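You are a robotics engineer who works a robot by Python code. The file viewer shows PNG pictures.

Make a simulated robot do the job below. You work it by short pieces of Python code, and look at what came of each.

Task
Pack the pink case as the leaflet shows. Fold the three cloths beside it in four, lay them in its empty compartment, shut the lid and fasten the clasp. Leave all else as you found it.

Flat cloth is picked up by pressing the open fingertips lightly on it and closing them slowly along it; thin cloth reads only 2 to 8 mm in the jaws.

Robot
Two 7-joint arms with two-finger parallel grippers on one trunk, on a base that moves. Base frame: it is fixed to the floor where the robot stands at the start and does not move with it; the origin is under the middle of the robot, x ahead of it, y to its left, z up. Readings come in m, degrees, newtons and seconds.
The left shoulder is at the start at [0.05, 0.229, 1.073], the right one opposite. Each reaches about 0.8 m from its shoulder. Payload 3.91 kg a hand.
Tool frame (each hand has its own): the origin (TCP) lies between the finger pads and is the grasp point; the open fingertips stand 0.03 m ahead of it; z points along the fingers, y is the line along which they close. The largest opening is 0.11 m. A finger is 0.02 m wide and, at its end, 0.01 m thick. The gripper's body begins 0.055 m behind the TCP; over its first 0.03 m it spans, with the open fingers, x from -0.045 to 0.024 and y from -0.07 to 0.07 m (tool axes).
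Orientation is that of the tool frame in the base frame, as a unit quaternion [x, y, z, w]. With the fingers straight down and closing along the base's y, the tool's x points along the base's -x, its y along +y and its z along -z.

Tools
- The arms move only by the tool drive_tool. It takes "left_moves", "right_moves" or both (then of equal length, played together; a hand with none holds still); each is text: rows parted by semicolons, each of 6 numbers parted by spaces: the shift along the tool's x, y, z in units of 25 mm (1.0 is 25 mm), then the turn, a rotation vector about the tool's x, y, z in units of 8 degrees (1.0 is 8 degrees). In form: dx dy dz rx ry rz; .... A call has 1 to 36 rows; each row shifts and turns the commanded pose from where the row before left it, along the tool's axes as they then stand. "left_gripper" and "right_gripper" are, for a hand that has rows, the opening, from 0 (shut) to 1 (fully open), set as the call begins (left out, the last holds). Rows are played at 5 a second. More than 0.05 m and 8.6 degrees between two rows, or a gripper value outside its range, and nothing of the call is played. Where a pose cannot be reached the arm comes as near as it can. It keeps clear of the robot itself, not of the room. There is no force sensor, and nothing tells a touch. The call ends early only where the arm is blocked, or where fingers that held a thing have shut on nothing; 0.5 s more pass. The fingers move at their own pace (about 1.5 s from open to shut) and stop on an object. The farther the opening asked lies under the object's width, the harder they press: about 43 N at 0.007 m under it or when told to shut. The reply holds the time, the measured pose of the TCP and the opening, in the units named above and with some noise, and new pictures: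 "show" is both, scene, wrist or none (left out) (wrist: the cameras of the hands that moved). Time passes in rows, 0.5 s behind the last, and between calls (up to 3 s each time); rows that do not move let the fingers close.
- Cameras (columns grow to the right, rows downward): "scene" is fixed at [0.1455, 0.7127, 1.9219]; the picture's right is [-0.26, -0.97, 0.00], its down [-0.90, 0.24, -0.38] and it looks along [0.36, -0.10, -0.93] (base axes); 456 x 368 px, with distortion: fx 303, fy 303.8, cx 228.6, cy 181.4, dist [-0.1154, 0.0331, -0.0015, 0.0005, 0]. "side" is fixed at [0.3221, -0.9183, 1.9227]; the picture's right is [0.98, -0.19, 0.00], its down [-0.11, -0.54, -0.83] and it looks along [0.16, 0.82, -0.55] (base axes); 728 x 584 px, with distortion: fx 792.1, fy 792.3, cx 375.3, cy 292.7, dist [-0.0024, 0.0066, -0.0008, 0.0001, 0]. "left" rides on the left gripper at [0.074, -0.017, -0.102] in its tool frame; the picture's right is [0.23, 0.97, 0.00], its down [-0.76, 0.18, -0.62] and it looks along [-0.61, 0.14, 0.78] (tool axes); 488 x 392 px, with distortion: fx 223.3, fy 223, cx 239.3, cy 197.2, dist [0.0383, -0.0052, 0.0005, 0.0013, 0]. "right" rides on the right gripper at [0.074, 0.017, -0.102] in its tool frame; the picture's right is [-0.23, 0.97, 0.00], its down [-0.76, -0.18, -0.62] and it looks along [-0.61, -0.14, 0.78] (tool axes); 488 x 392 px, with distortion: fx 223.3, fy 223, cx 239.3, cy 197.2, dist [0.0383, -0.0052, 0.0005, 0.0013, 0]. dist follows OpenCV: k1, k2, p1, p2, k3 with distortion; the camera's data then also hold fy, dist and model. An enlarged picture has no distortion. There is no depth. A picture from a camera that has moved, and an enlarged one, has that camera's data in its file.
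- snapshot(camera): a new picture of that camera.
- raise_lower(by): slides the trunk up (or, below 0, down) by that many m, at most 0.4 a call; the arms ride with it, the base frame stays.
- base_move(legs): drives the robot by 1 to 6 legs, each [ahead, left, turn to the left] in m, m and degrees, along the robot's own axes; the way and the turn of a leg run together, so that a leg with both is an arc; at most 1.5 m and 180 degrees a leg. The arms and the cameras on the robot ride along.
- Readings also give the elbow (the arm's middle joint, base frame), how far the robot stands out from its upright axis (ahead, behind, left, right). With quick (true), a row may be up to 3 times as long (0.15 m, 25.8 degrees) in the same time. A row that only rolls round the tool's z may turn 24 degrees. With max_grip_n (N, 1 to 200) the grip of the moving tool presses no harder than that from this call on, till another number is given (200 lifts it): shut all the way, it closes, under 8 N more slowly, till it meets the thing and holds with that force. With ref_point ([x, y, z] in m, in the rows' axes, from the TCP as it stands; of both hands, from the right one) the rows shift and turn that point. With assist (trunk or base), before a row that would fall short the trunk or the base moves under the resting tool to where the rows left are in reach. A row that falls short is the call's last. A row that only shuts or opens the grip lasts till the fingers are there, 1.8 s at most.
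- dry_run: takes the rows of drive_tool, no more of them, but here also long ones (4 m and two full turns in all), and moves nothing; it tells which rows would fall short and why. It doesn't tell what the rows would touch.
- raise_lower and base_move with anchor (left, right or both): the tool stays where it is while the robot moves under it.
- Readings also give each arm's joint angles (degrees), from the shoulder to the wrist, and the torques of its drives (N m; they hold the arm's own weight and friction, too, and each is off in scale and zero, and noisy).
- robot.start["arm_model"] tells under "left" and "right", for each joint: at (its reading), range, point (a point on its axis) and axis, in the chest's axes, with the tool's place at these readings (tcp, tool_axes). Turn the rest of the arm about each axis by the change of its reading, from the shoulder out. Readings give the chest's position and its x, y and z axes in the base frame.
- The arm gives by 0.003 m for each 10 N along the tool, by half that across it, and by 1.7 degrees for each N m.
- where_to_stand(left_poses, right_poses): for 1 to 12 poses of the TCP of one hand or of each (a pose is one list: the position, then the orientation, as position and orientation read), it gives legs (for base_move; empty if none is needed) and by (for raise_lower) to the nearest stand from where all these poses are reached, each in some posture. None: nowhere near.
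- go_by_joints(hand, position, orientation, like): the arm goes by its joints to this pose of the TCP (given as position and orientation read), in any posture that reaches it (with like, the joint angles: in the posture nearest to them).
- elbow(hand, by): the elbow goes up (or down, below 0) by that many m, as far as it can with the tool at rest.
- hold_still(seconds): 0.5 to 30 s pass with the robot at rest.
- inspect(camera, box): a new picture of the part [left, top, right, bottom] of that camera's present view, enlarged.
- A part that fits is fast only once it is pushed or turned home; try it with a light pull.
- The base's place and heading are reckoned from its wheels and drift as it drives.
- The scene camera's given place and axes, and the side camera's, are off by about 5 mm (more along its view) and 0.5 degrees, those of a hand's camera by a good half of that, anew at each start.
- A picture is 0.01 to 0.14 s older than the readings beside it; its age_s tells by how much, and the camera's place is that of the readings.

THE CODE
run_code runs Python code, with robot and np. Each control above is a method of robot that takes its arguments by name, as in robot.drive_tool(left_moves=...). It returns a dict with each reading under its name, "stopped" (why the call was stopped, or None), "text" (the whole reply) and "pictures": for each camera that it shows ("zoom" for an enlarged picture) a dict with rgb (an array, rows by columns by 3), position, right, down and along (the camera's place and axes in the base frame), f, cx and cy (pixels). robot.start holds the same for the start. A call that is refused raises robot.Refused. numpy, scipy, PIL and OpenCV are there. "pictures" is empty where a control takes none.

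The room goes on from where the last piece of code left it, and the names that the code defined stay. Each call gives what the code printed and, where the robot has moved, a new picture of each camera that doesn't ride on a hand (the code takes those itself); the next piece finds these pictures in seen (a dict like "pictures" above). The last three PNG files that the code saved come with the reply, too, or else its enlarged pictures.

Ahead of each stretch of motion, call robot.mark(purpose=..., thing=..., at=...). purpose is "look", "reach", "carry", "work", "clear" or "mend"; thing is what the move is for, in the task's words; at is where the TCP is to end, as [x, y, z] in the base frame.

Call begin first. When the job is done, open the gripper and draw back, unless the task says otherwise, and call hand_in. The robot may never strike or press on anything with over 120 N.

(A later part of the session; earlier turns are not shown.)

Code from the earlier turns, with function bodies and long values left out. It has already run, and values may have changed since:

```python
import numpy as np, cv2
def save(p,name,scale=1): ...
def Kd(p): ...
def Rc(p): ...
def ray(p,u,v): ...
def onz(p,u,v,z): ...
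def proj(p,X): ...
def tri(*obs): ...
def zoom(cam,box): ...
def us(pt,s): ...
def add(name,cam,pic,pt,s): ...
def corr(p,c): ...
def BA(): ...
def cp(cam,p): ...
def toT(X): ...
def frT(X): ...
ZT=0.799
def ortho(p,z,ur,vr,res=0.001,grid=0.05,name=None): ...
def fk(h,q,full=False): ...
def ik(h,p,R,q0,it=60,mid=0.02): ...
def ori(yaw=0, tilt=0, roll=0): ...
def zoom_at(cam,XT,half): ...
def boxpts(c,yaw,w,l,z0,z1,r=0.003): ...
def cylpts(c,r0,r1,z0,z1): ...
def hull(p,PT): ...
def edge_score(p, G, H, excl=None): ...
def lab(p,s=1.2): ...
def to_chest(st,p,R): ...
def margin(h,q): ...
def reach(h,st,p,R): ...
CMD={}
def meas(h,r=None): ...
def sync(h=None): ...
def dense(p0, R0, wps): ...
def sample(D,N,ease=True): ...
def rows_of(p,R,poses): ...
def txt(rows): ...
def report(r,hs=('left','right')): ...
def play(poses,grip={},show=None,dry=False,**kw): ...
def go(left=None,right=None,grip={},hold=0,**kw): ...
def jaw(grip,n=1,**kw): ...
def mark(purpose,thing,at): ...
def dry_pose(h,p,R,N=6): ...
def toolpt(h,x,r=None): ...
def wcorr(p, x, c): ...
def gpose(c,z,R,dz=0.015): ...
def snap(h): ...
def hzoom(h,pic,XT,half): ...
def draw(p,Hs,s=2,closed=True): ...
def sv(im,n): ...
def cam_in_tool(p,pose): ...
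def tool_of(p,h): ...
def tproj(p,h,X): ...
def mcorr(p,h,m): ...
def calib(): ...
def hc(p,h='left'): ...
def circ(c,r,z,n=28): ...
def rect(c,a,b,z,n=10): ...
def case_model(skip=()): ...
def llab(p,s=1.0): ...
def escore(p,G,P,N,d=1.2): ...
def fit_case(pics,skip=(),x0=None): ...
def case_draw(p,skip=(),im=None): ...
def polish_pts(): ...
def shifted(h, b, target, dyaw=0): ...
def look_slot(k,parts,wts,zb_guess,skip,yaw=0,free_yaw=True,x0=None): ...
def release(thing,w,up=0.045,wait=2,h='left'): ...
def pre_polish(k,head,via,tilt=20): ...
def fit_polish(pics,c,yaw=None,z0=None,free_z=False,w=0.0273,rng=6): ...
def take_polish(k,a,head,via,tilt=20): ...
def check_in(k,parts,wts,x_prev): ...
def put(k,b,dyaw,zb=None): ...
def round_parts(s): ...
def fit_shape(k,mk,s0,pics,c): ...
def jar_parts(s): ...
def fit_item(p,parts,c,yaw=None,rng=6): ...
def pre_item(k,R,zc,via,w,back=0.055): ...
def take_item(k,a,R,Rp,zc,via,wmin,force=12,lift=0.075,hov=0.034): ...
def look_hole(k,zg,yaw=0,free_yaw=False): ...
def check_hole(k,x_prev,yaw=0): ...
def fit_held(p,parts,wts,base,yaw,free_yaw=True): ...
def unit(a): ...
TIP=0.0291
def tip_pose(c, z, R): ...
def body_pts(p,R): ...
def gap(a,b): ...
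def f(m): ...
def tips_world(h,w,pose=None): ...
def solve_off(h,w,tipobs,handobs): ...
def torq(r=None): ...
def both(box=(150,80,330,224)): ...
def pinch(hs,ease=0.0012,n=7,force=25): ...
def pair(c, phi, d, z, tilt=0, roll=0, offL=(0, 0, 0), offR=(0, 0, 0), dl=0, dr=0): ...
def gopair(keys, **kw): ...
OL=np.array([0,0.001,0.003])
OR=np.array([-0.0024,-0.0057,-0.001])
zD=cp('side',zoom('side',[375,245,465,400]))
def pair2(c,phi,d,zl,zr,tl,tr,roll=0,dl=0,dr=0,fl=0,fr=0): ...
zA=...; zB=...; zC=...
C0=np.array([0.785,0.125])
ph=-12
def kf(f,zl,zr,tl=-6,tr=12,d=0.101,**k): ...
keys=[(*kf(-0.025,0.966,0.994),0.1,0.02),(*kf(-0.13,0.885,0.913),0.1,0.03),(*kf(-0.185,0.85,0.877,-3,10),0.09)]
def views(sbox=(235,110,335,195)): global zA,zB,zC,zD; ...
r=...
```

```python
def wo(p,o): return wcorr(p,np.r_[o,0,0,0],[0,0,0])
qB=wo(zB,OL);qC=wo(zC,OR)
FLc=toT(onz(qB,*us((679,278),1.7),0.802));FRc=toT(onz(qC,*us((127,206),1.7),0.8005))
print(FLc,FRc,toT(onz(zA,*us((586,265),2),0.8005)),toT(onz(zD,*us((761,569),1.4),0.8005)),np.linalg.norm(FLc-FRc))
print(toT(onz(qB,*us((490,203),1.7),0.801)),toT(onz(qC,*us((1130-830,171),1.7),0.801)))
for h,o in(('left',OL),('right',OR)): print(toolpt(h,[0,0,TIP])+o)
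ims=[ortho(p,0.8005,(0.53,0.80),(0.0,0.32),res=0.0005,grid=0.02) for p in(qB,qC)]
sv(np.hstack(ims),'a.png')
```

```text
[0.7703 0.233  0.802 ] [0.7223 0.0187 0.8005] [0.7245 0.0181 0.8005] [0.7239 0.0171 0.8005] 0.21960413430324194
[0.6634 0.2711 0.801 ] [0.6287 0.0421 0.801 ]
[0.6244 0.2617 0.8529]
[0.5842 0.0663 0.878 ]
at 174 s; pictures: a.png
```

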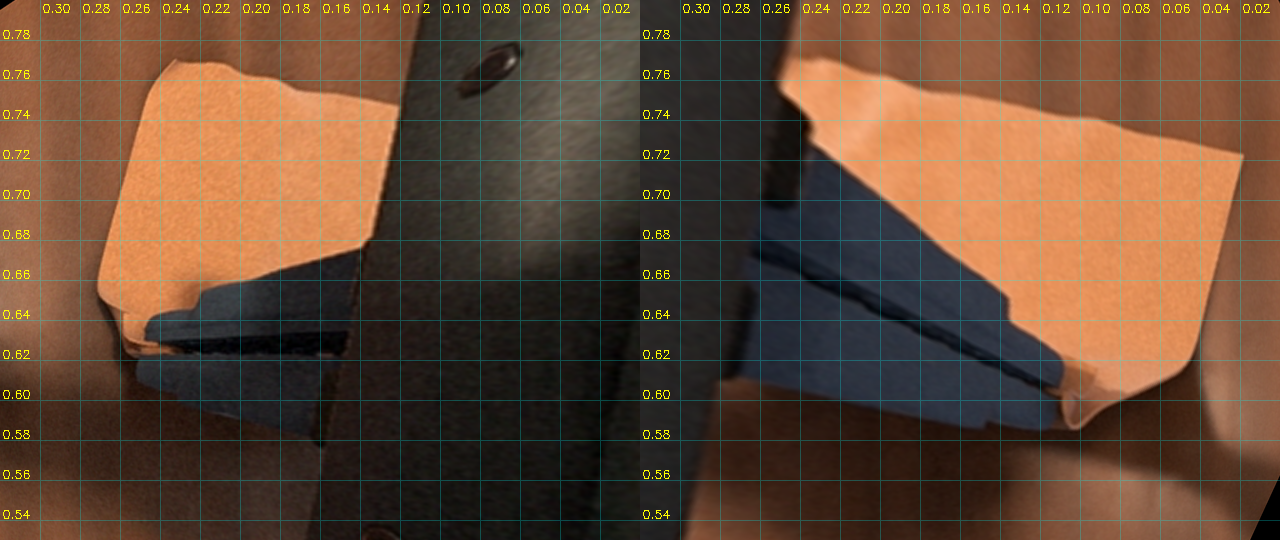

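```python
C0=0.704*unit(-12)+0.287*unit(78)
keys=[(*kf(0,ZT+0.056,ZT+0.074,-1,9,0.1005,fl=-0.105,fr=-0.10),0.08,0.02),(*kf(0,ZT+0.039,ZT+0.049,1,8,0.1005,fl=-0.067,fr=-0.054),0.08,0.015),(*kf(0,ZT+0.012,ZT+0.012,2,8,0.1005,fl=-0.047,fr=-0.031),0.06)]
print(gap(*keys[-1][:2]))
r=gopair(keys,dry=True)
if 'every row' in r['text']:
    mark('work','orange cloth',keys[-1][0][0])
    r=gopair(keys);views()
```

```text
0.11931701253904352
11 every row is in reach
left p [0.7214 0.2419 0.8397] err mm [-2.  -0.6  2.6] deg [-0.6  0.1  0.2] w 0.0028 q [ 71.  48. -93. 110.  72. -76. -19.] elb [0.67 0.54 1.1 ]
right p [0.6995 0.0461 0.8418] err mm [0.9 1.9 1. ] deg [ 0.6 -0.3  0.5] w 0.0016 q [ 63.  19. -80.  88.  69. -82. -30.] elb [ 0.48 -0.19  1.04]
t 176.5 stopped None chest z 1.1732
at 177 s; pictures: scene, side, a.png, b.png, c.png
```

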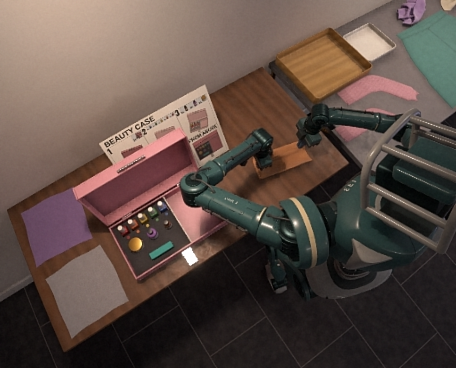

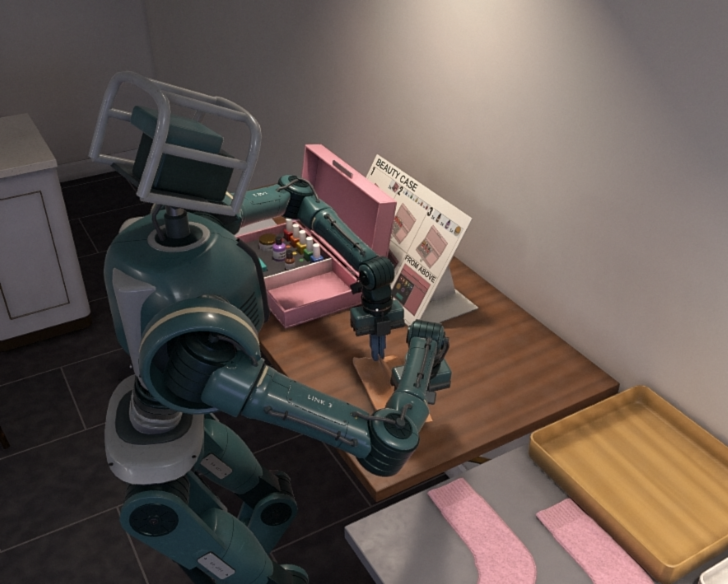

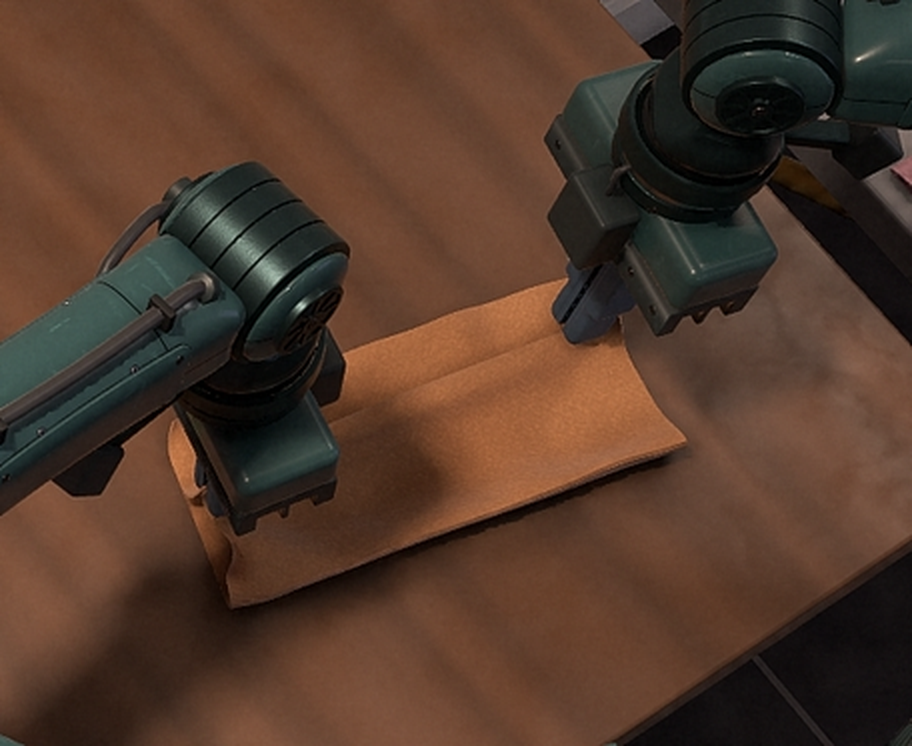

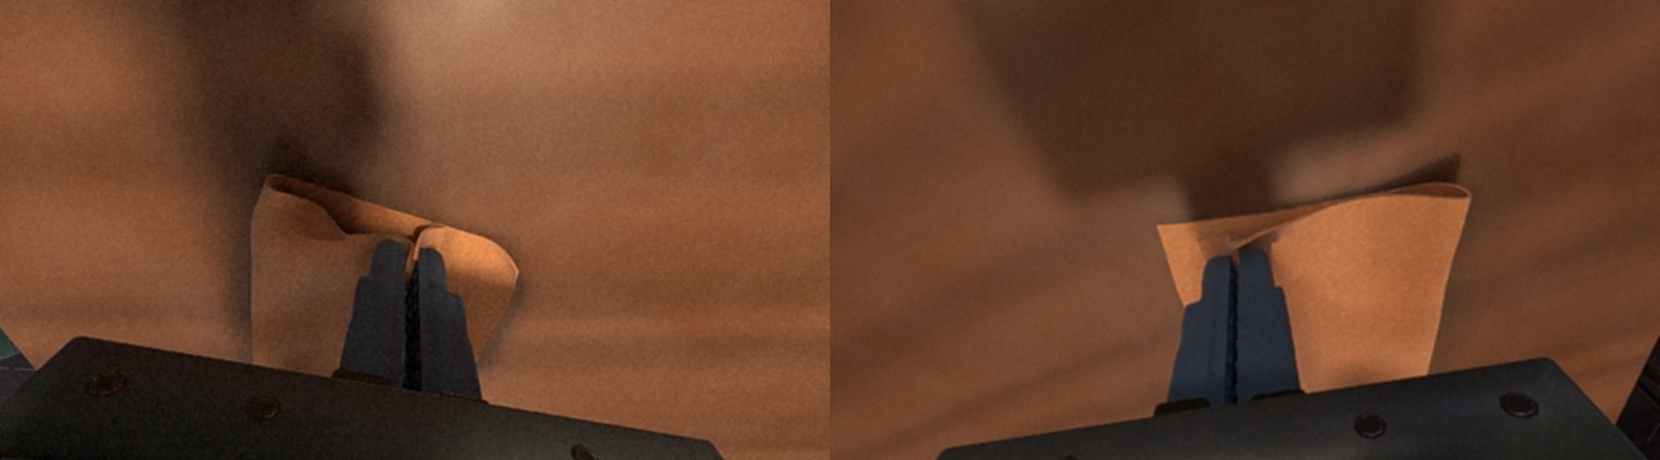

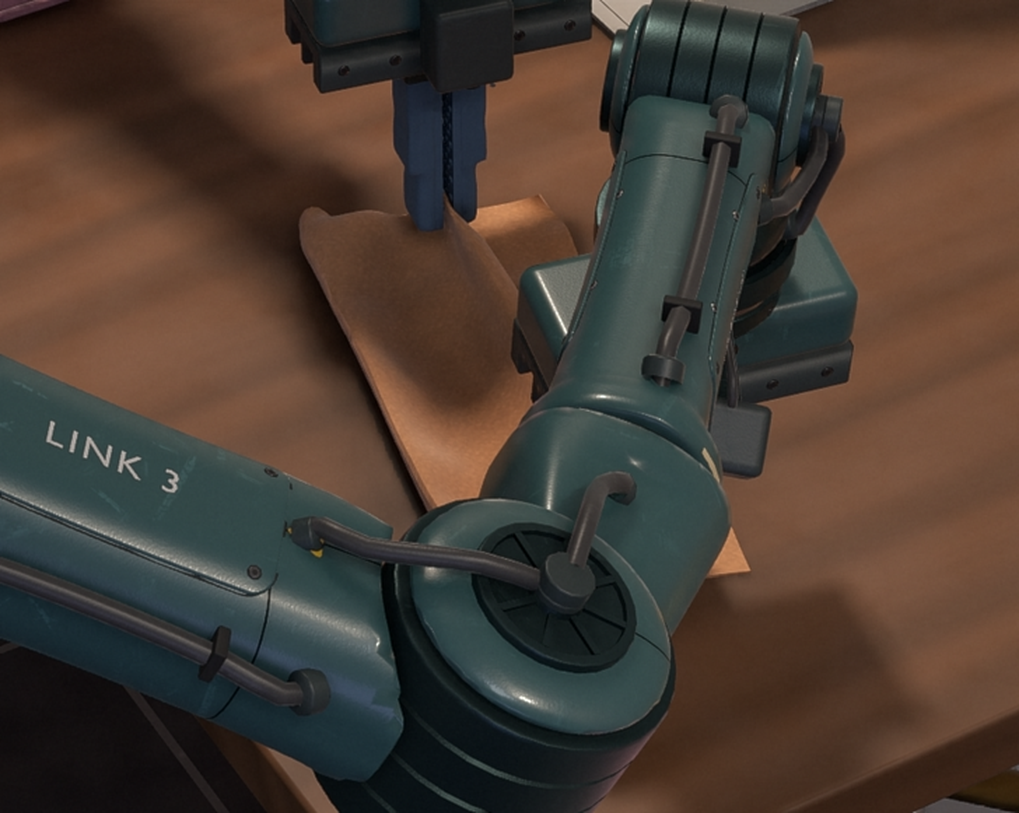

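```python
zB=hc(zoom('left',[130,70,330,230]));zC=hc(zoom('right',[180,70,400,230]),'right')
sv(np.hstack([cv2.resize(z['rgb'],None,fx=1.7,fy=1.7,interpolation=cv2.INTER_CUBIC) for z in(zB,zC)]),'b.png')
zA=cp('scene',zoom('scene',[245,130,325,190]));ortho(zA,0.803,(0.58,0.80),(0.0,0.30),res=0.0003,grid=0.02,name='a.png');
```

```text
at 177 s; pictures: b.png, a.png
```

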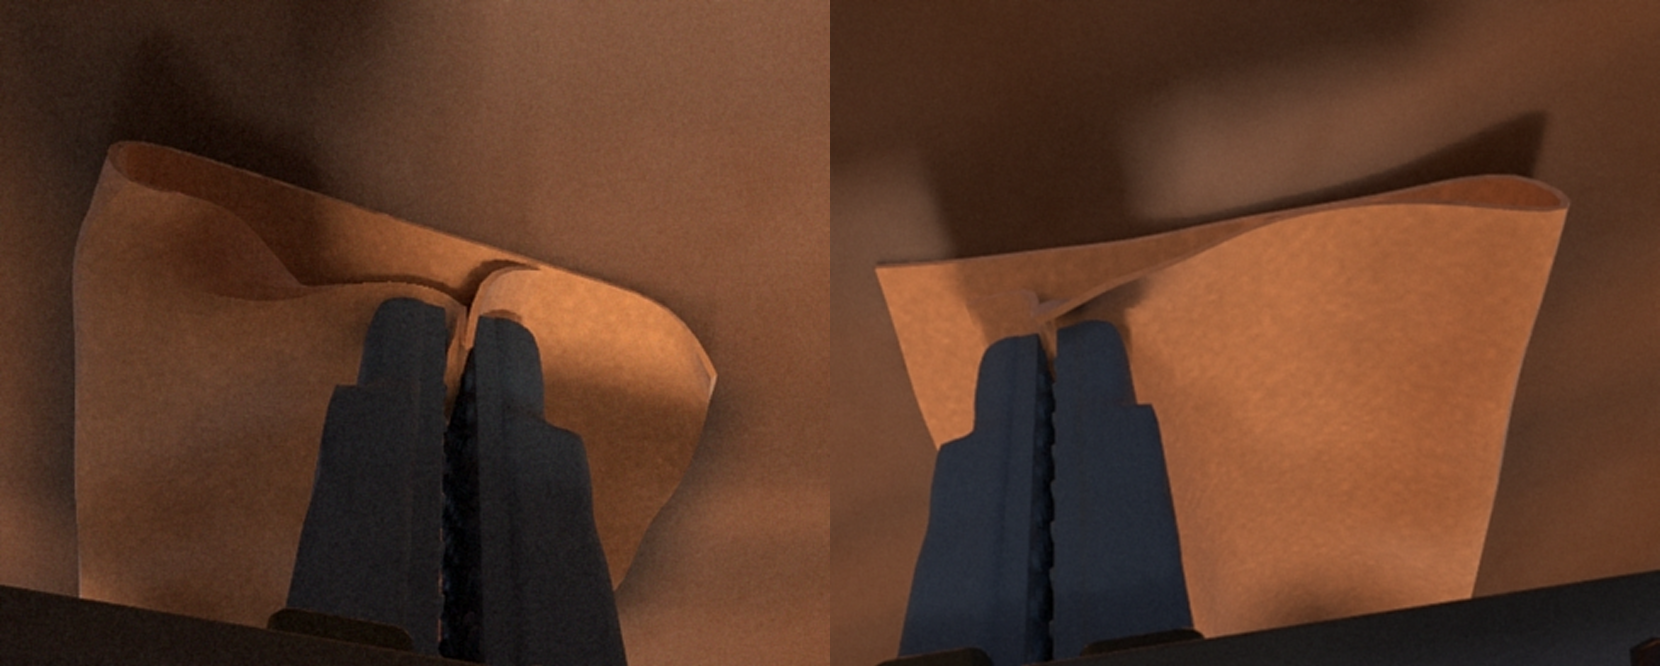

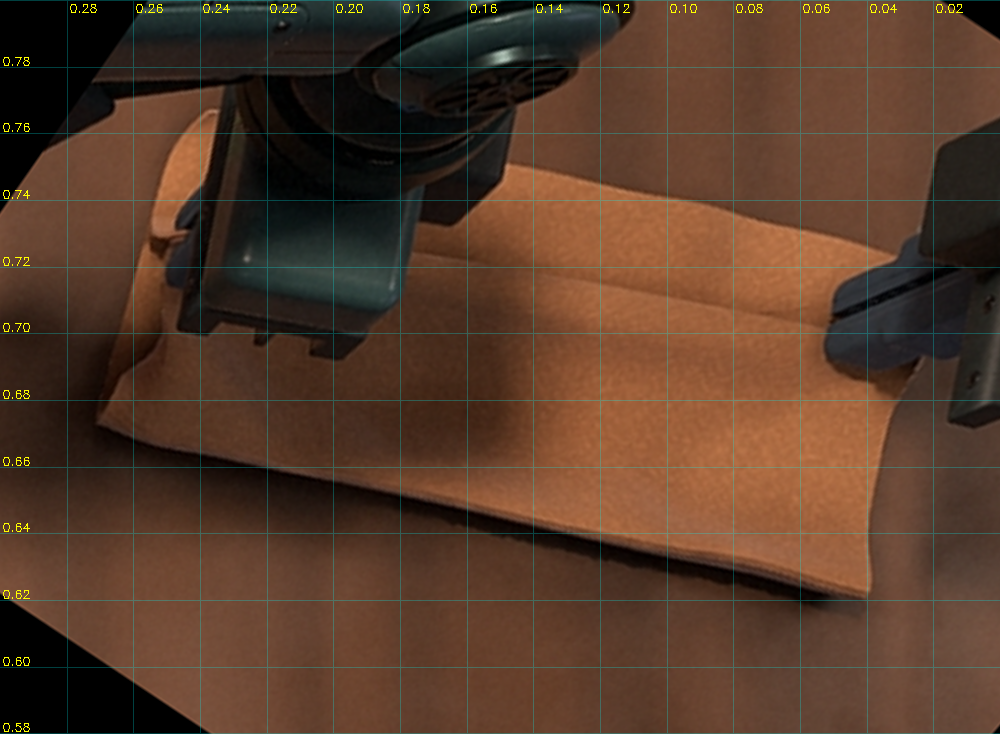

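```python
def up_both(thing,w,up=0.04,wait=3,hs=('left','right')):
    mark('clear',thing,CMD[hs[0]][0]+[0,0,up])
    P={h:[CMD[h]]*wait+[(CMD[h][0]+[0,0,up*t],CMD[h][1]) for t in(0.25,0.65,1)] for h in hs}
    return play(P,{h:w for h in hs})
up_both('orange cloth',0.04)
RL=ori(-12,0);hv=tip_pose([0.715,0.238],ZT+0.06,RL)-OL
mark('reach','orange cloth',hv-[0,0,0.058])
r=go(left=[(hv,RL,0.1)],right=[([0.62,-0.06,0.95],ori(45,5),0.2,0.08),([0.49,-0.26,1.0],ori(-5,0),0.2)],grip={'left':0.046})
zA=cp('scene',zoom('scene',[245,130,325,190]));ortho(zA,0.803,(0.58,0.80),(0.0,0.30),res=0.0003,grid=0.02,name='a.png')
zB=hc(zoom('left',[60,20,400,250]));save(zB,'b.png',2);zD=cp('side',zoom('side',[330,335,450,435]));save(zD,'c.png',1.5)
```

```text
left p [0.723  0.2425 0.8788] err mm [-0.4  0.   1.7] deg [-0.2 -0.2  0.2] w 0.0398 q [ 76.  49. -92. 113.  76. -80. -18.] elb [0.67 0.54 1.12]
right p [0.6985 0.044  0.8805] err mm [-0.1 -0.2 -0.3] deg [-0.1  0.2 -0.1] w 0.0405 q [ 66.  19. -78.  91.  72. -87. -28.] elb [ 0.49 -0.2   1.05]
t 178.9 stopped None chest z 1.1724
left p [0.7145 0.2369 0.886 ] err mm [-0.5 -0.1  0.9] deg [0.  0.1 0.1] w 0.0458 q [ 71.  47. -85. 114.  74. -87.  74.] elb [0.67 0.53 1.1 ]
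right p [ 0.4906 -0.2606  0.9998] err mm [ 0.6 -0.6 -0.2] deg [-0.  -0.1 -0. ] w 0.0405 q [ 63.  84. -58. 122.  90. -96.  23.] elb [ 0.2  -0.34  1.16]
t 182.1 stopped None chest z 1.1729
at 182 s; pictures: scene, side, a.png, b.png, c.png
```

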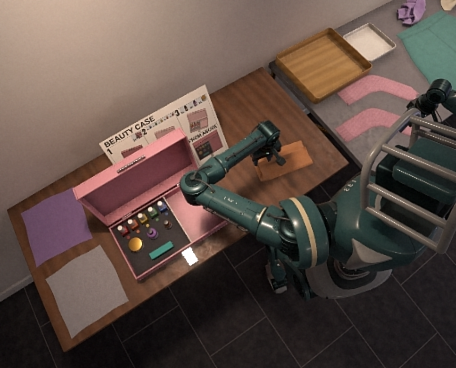

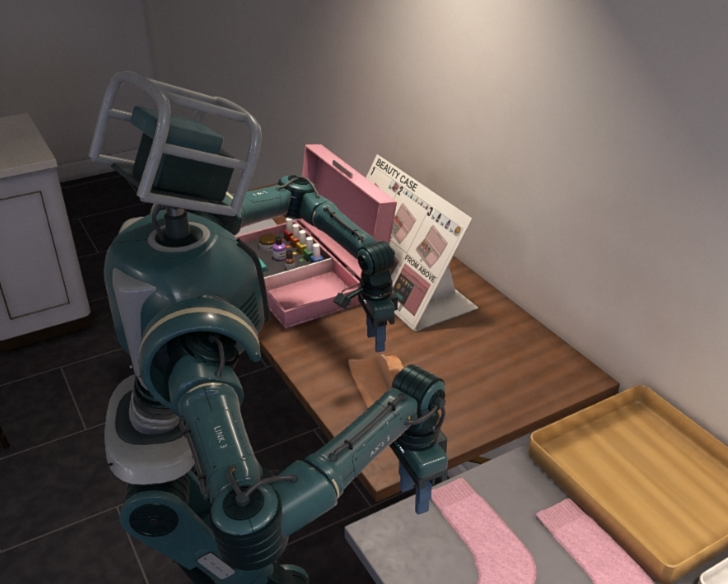

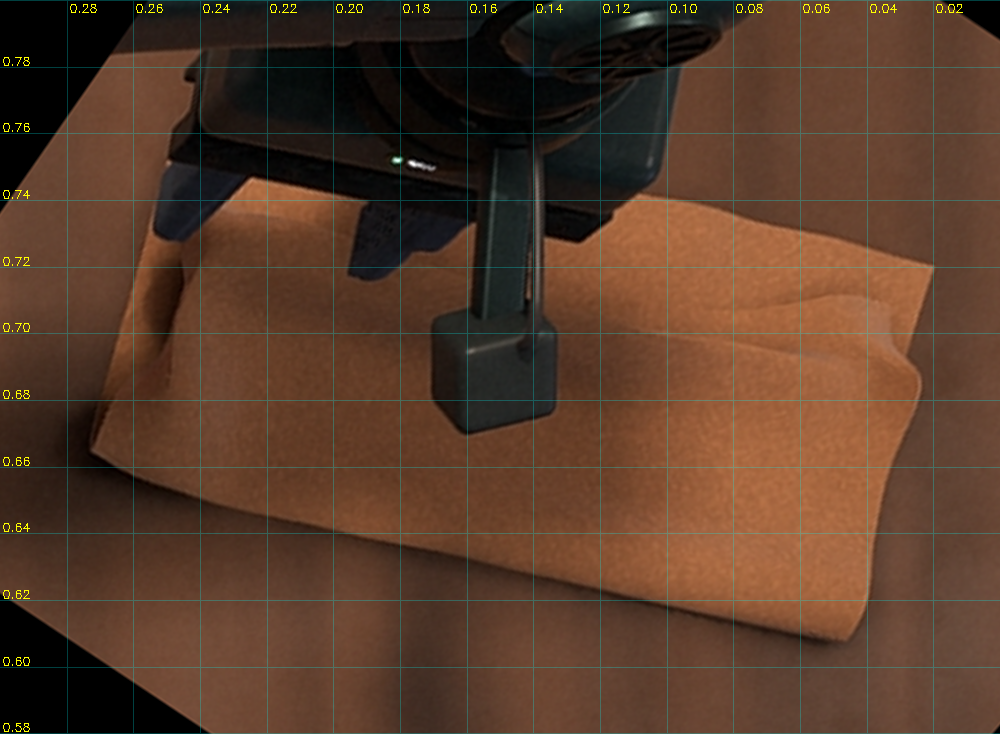

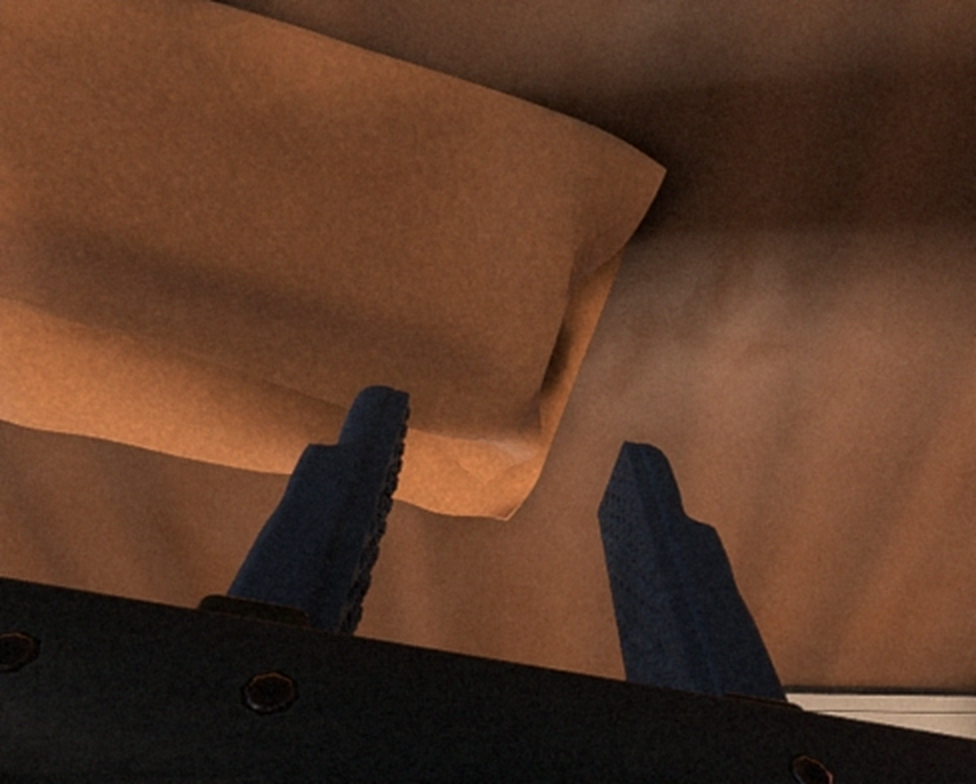

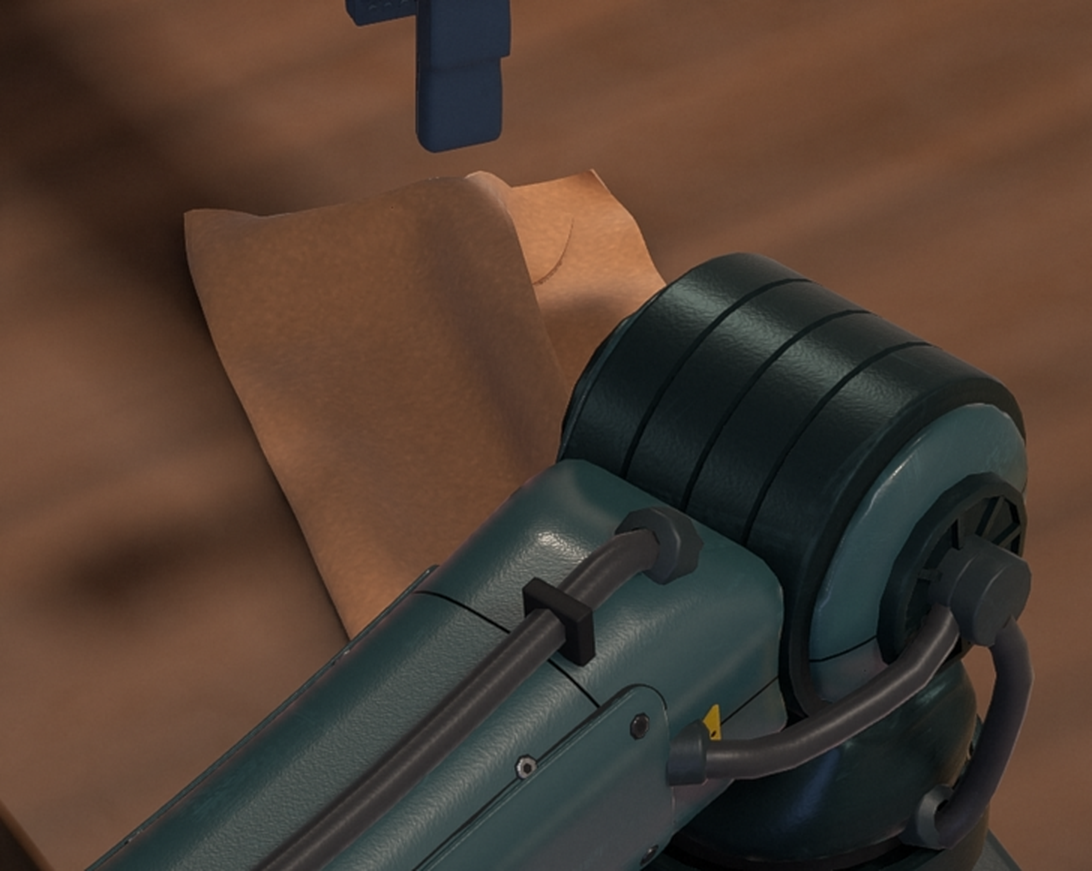

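```python
def enh(im,s=2,k=3):
    L=cv2.cvtColor(im,cv2.COLOR_RGB2LAB);l=cv2.GaussianBlur(L[...,0].astype('f4'),(0,0),0.8);b=cv2.GaussianBlur(l,(0,0),14)
    L[...,0]=np.clip(0.5*b+70+k*(l-b),0,255).astype('u1');return cv2.resize(cv2.cvtColor(L,cv2.COLOR_LAB2RGB),None,fx=s,fy=s,interpolation=cv2.INTER_CUBIC)
def avg(cam,box,n=4):
    ps=[zoom(cam,box) for i in range(n)];p=dict(ps[0]);p['rgb']=np.mean([q['rgb'] for q in ps],0).astype('u1');return p
zA=cp('scene',avg('scene',[255,135,320,187]));sv(enh(zA['rgb'],2.2),'a.png')
zB=hc(avg('left',[0,60,280,240]));sv(enh(zB['rgb'],2.2),'b.png')
zC=hc(snap('right'),'right');save(zC,'c.png',2)
```

```text
at 182 s; pictures: a.png, b.png, c.png
```

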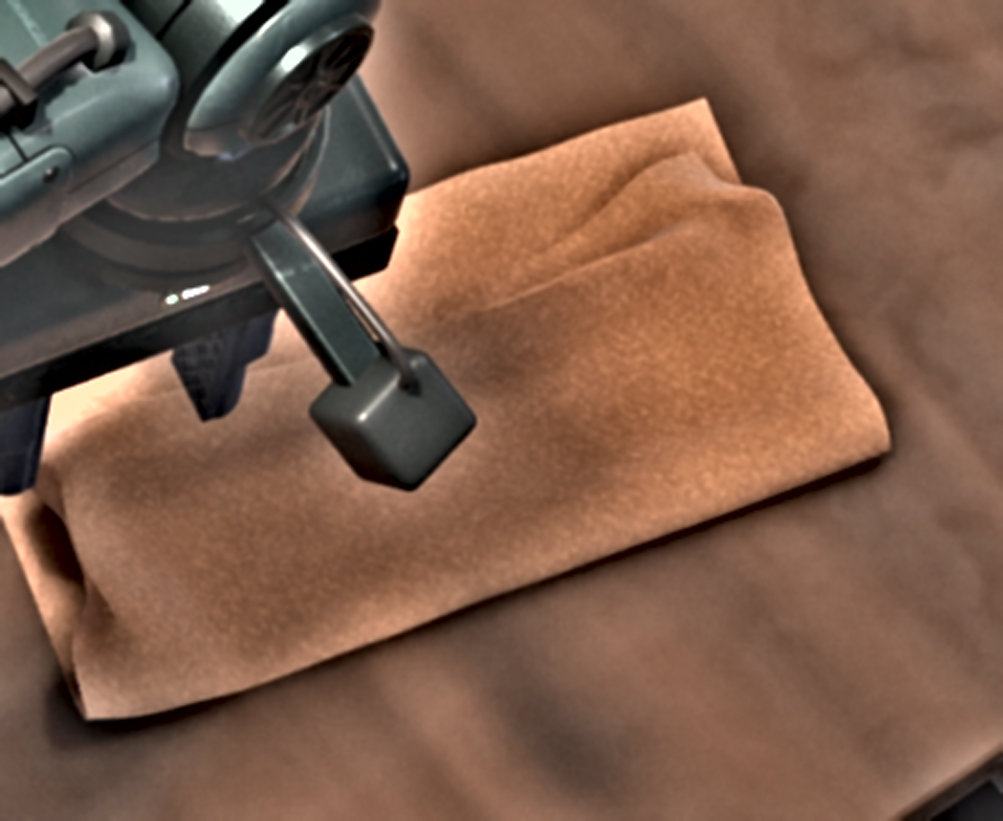

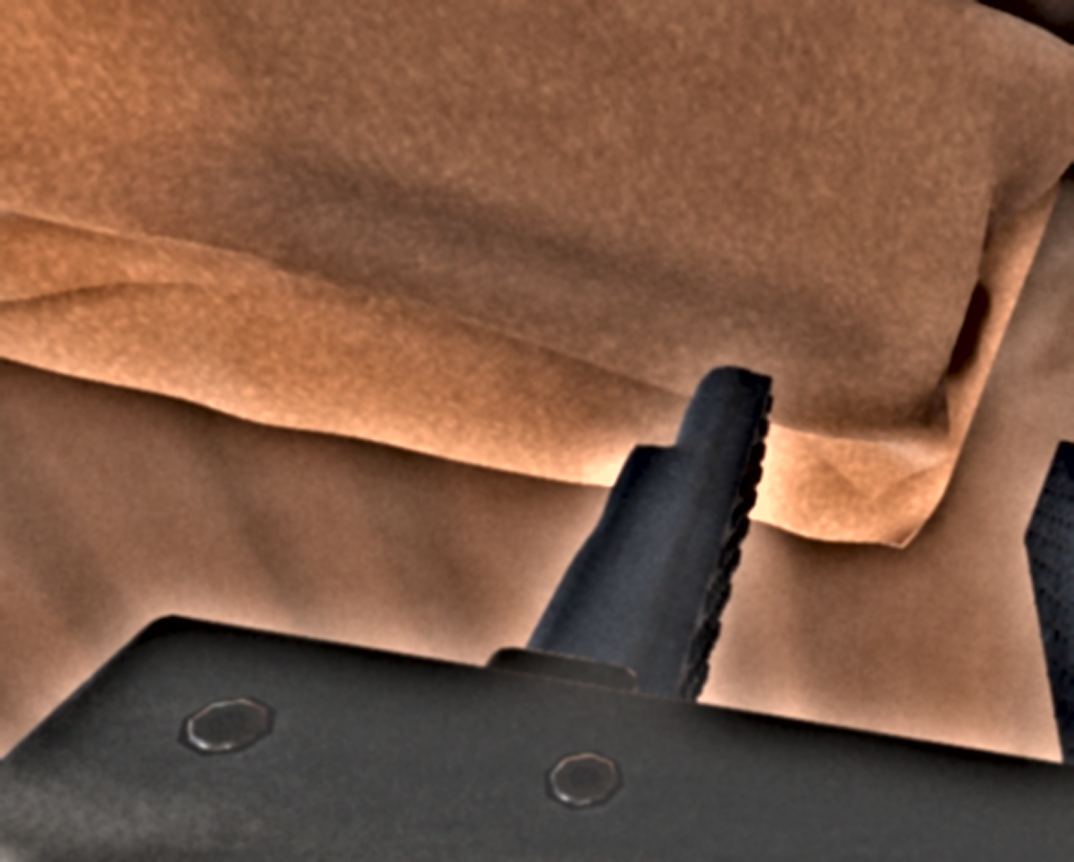

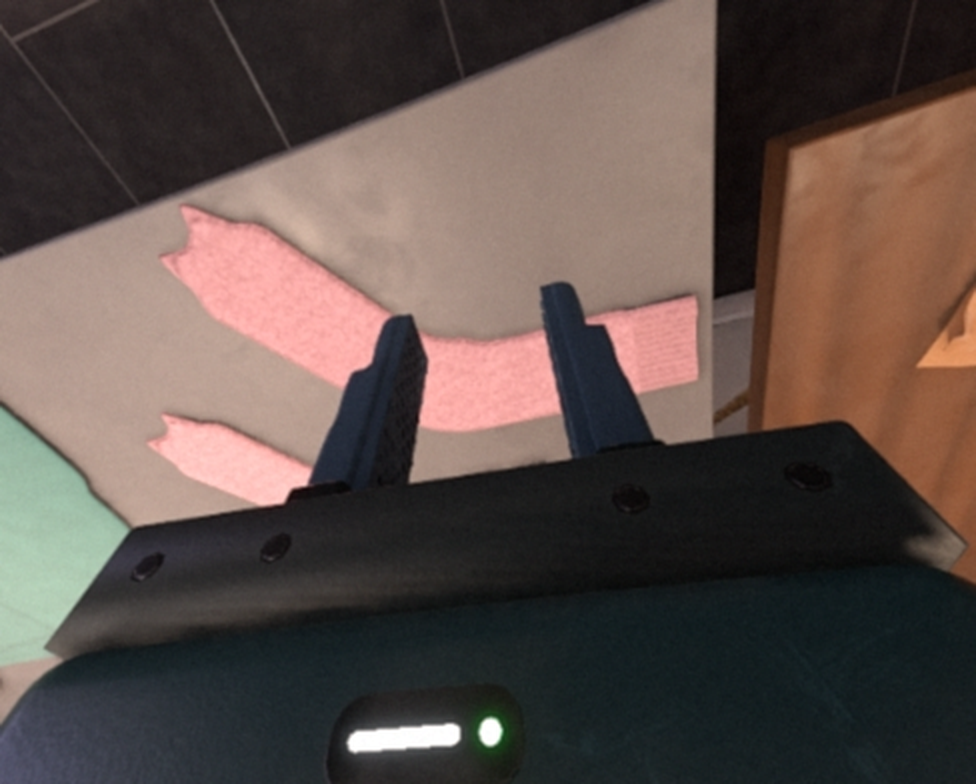

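```python
def fg(f,g,ph=-12): return f*unit(ph)+g*unit(ph+90)
def to_fg(p,ph=-12): return np.array([np.dot(p[:2],unit(ph)),np.dot(p[:2],unit(ph+90))])
zD=cp('side',zoom('side',[330,335,450,435]))
for nm,a_,b_ in(('ridge L',(950,430),(480,172)),('corner top L',(875,503),(572,213)),('corner bottom L',(905,548),(593,170))):
    X,e=tri((wo(zB,OL),*us(a_,2.2)),(zD,*us(b_,1.5)));X=toT(X);print(nm,to_fg(X),X[2],e)
for uv in((200,252),(450,318),(680,393)):
    print([to_fg(toT(onz(wo(zB,OL),*us(uv,2.2),z))) for z in(0.805,0.812,0.82)])
RL=ori(-102,0);hv=tip_pose(fg(0.652,0.31),ZT+0.045,RL)-OL
mark('mend','orange cloth',hv-[0,0,0.04])
r=go(left=[(hv,RL,0.1)])
zB=hc(avg('left',[80,0,420,250]));sv(enh(zB['rgb'],2.2,2),'b.png');zD=cp('side',zoom('side',[330,335,450,435]));save(zD,'c.png',1.5)
```

```text
ridge L [0.667  0.3947] 0.8117806326373208 [0.0013, 0.0013]
corner top L [0.6907 0.3824] 0.8039828072028743 [0.0018, 0.0018]
corner bottom L [0.6994 0.392 ] 0.8086646894466937 [0.0014, 0.0014]
[array([0.6658, 0.236 ]), array([0.6625, 0.241 ]), array([0.6588, 0.2466])]
[array([0.6682, 0.2848]), array([0.6649, 0.2879]), array([0.6611, 0.2914])]
[array([0.6741, 0.3339]), array([0.6706, 0.3352]), array([0.6665, 0.3366])]
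left p [0.7013 0.1661 0.8722] err mm [-0.9 -0.6  2.1] deg [ 0.2 -0.   0.1] w 0.0458 q [ 76.  33. -94. 106.  75. -83.  -8.] elb [0.7  0.46 1.11]
t 185.4 stopped None chest z 1.1724
at 185 s; pictures: scene, side, b.png, c.png
```

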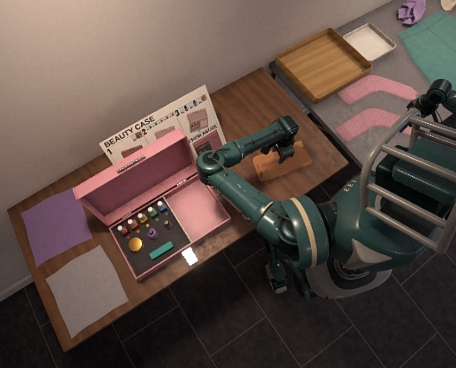

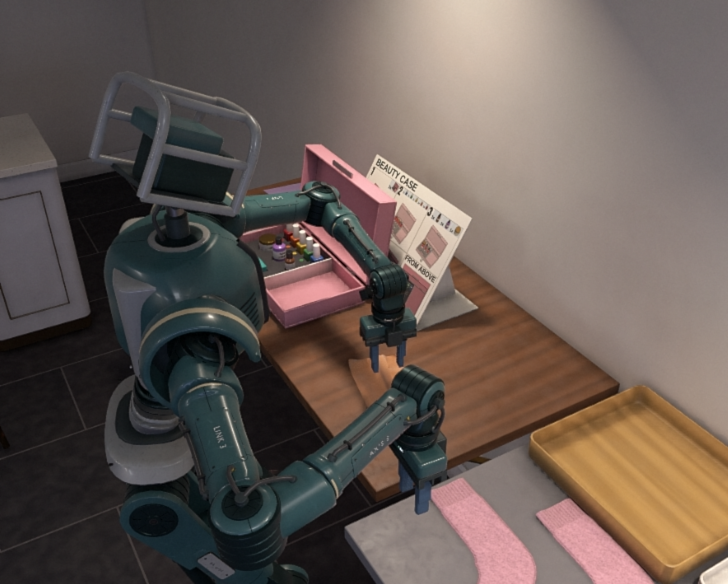

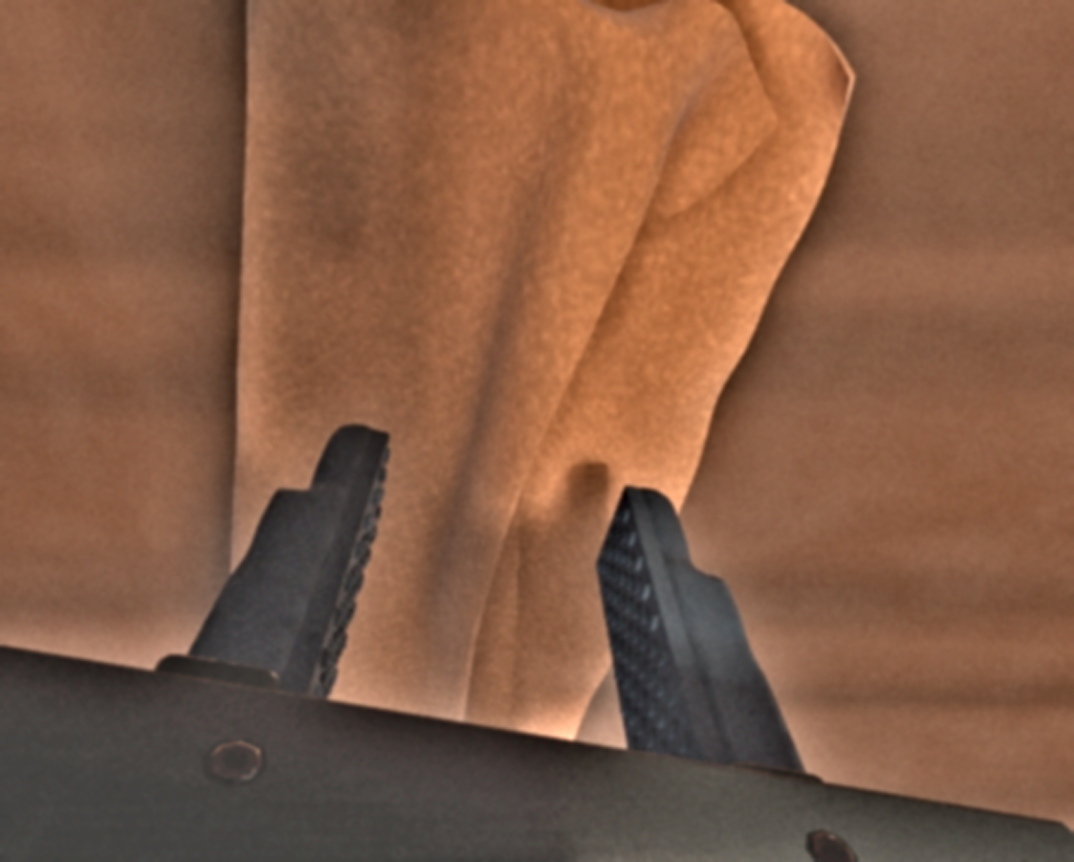

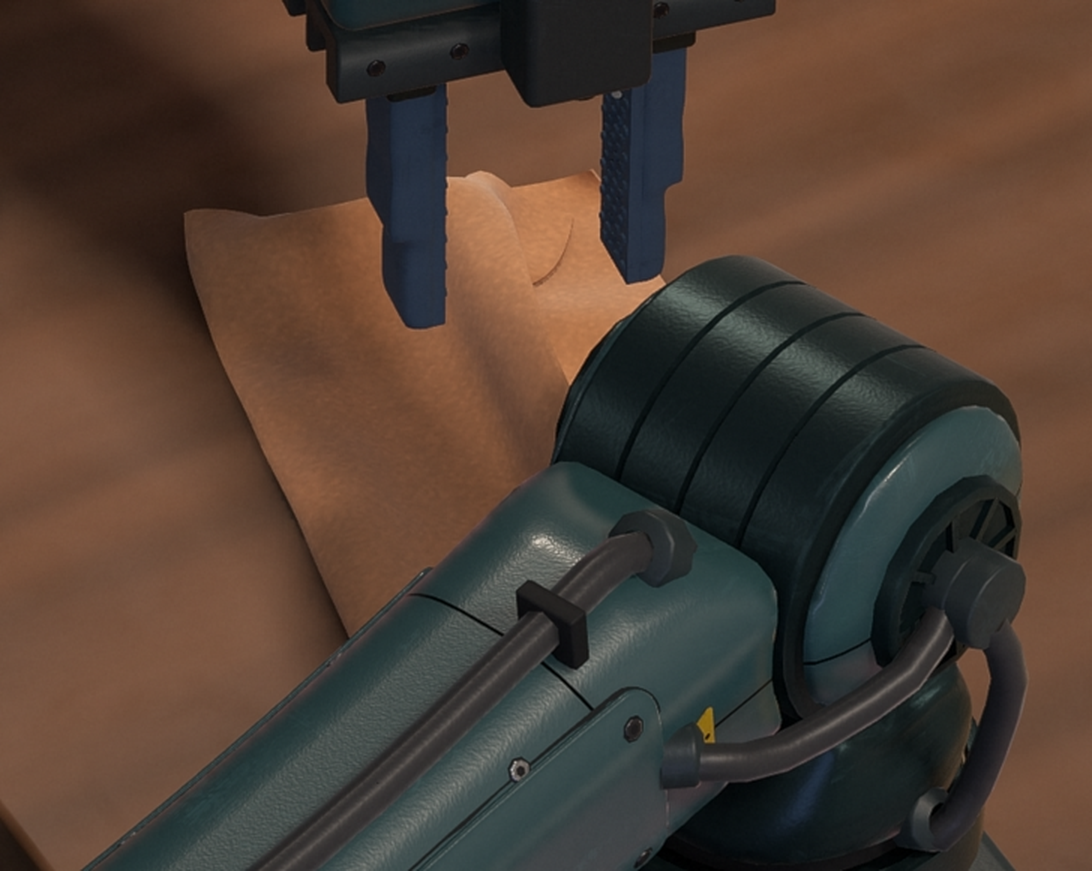

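```python
def tcmd(h,c,z,R,off): return tip_pose(c,z,R)-off-(meas(h)[0]-CMD[h][0])
t=tcmd('left',fg(0.656,0.315),ZT+0.0065,RL,OL)
r=go(left=[(t+[0,0,0.012],RL,0.08),(t,RL,0.04)])
r=jaw({'left':0},max_grip_n=20)
zB=hc(avg('left',[130,60,350,230]));sv(enh(zB['rgb'],2.2,2),'a.png')
if r['left_grip_width']>0.001:
    r=go(left=[(t+np.r_[0.008*unit(-12),0.035],RL,0.06)])
    zB=hc(avg('left',[80,0,420,250]));sv(enh(zB['rgb'],2.2,2),'b.png');zD=cp('side',zoom('side',[330,335,450,435]));save(zD,'c.png',1.5)
```

```text
left p [0.7067 0.1714 0.8312] err mm [-1.3  0.1  1.7] deg [ 0.2 -0.   0.1] w 0.0458 q [ 72.  33. -96. 103.  71. -79. -10.] elb [0.69 0.46 1.09]
t 186.6 stopped None chest z 1.1724
left p [0.7069 0.1713 0.8313] err mm [-1.2 -0.   1.8] deg [-0.2  0.  -0.3] w 0.0025 q [ 72.  33. -96. 103.  72. -78. -11.] elb [0.69 0.47 1.09]
t 189.6 stopped None chest z 1.1724
left p [0.7148 0.1698 0.8673] err mm [-1.   0.2  2.8] deg [-0.2  0.  -0.3] w 0.0025 q [ 76.  34. -94. 104.  76. -81. -12.] elb [0.7  0.47 1.11]
t 190.6 stopped None chest z 1.172
at 191 s; pictures: scene, side, a.png, b.png, c.png
```

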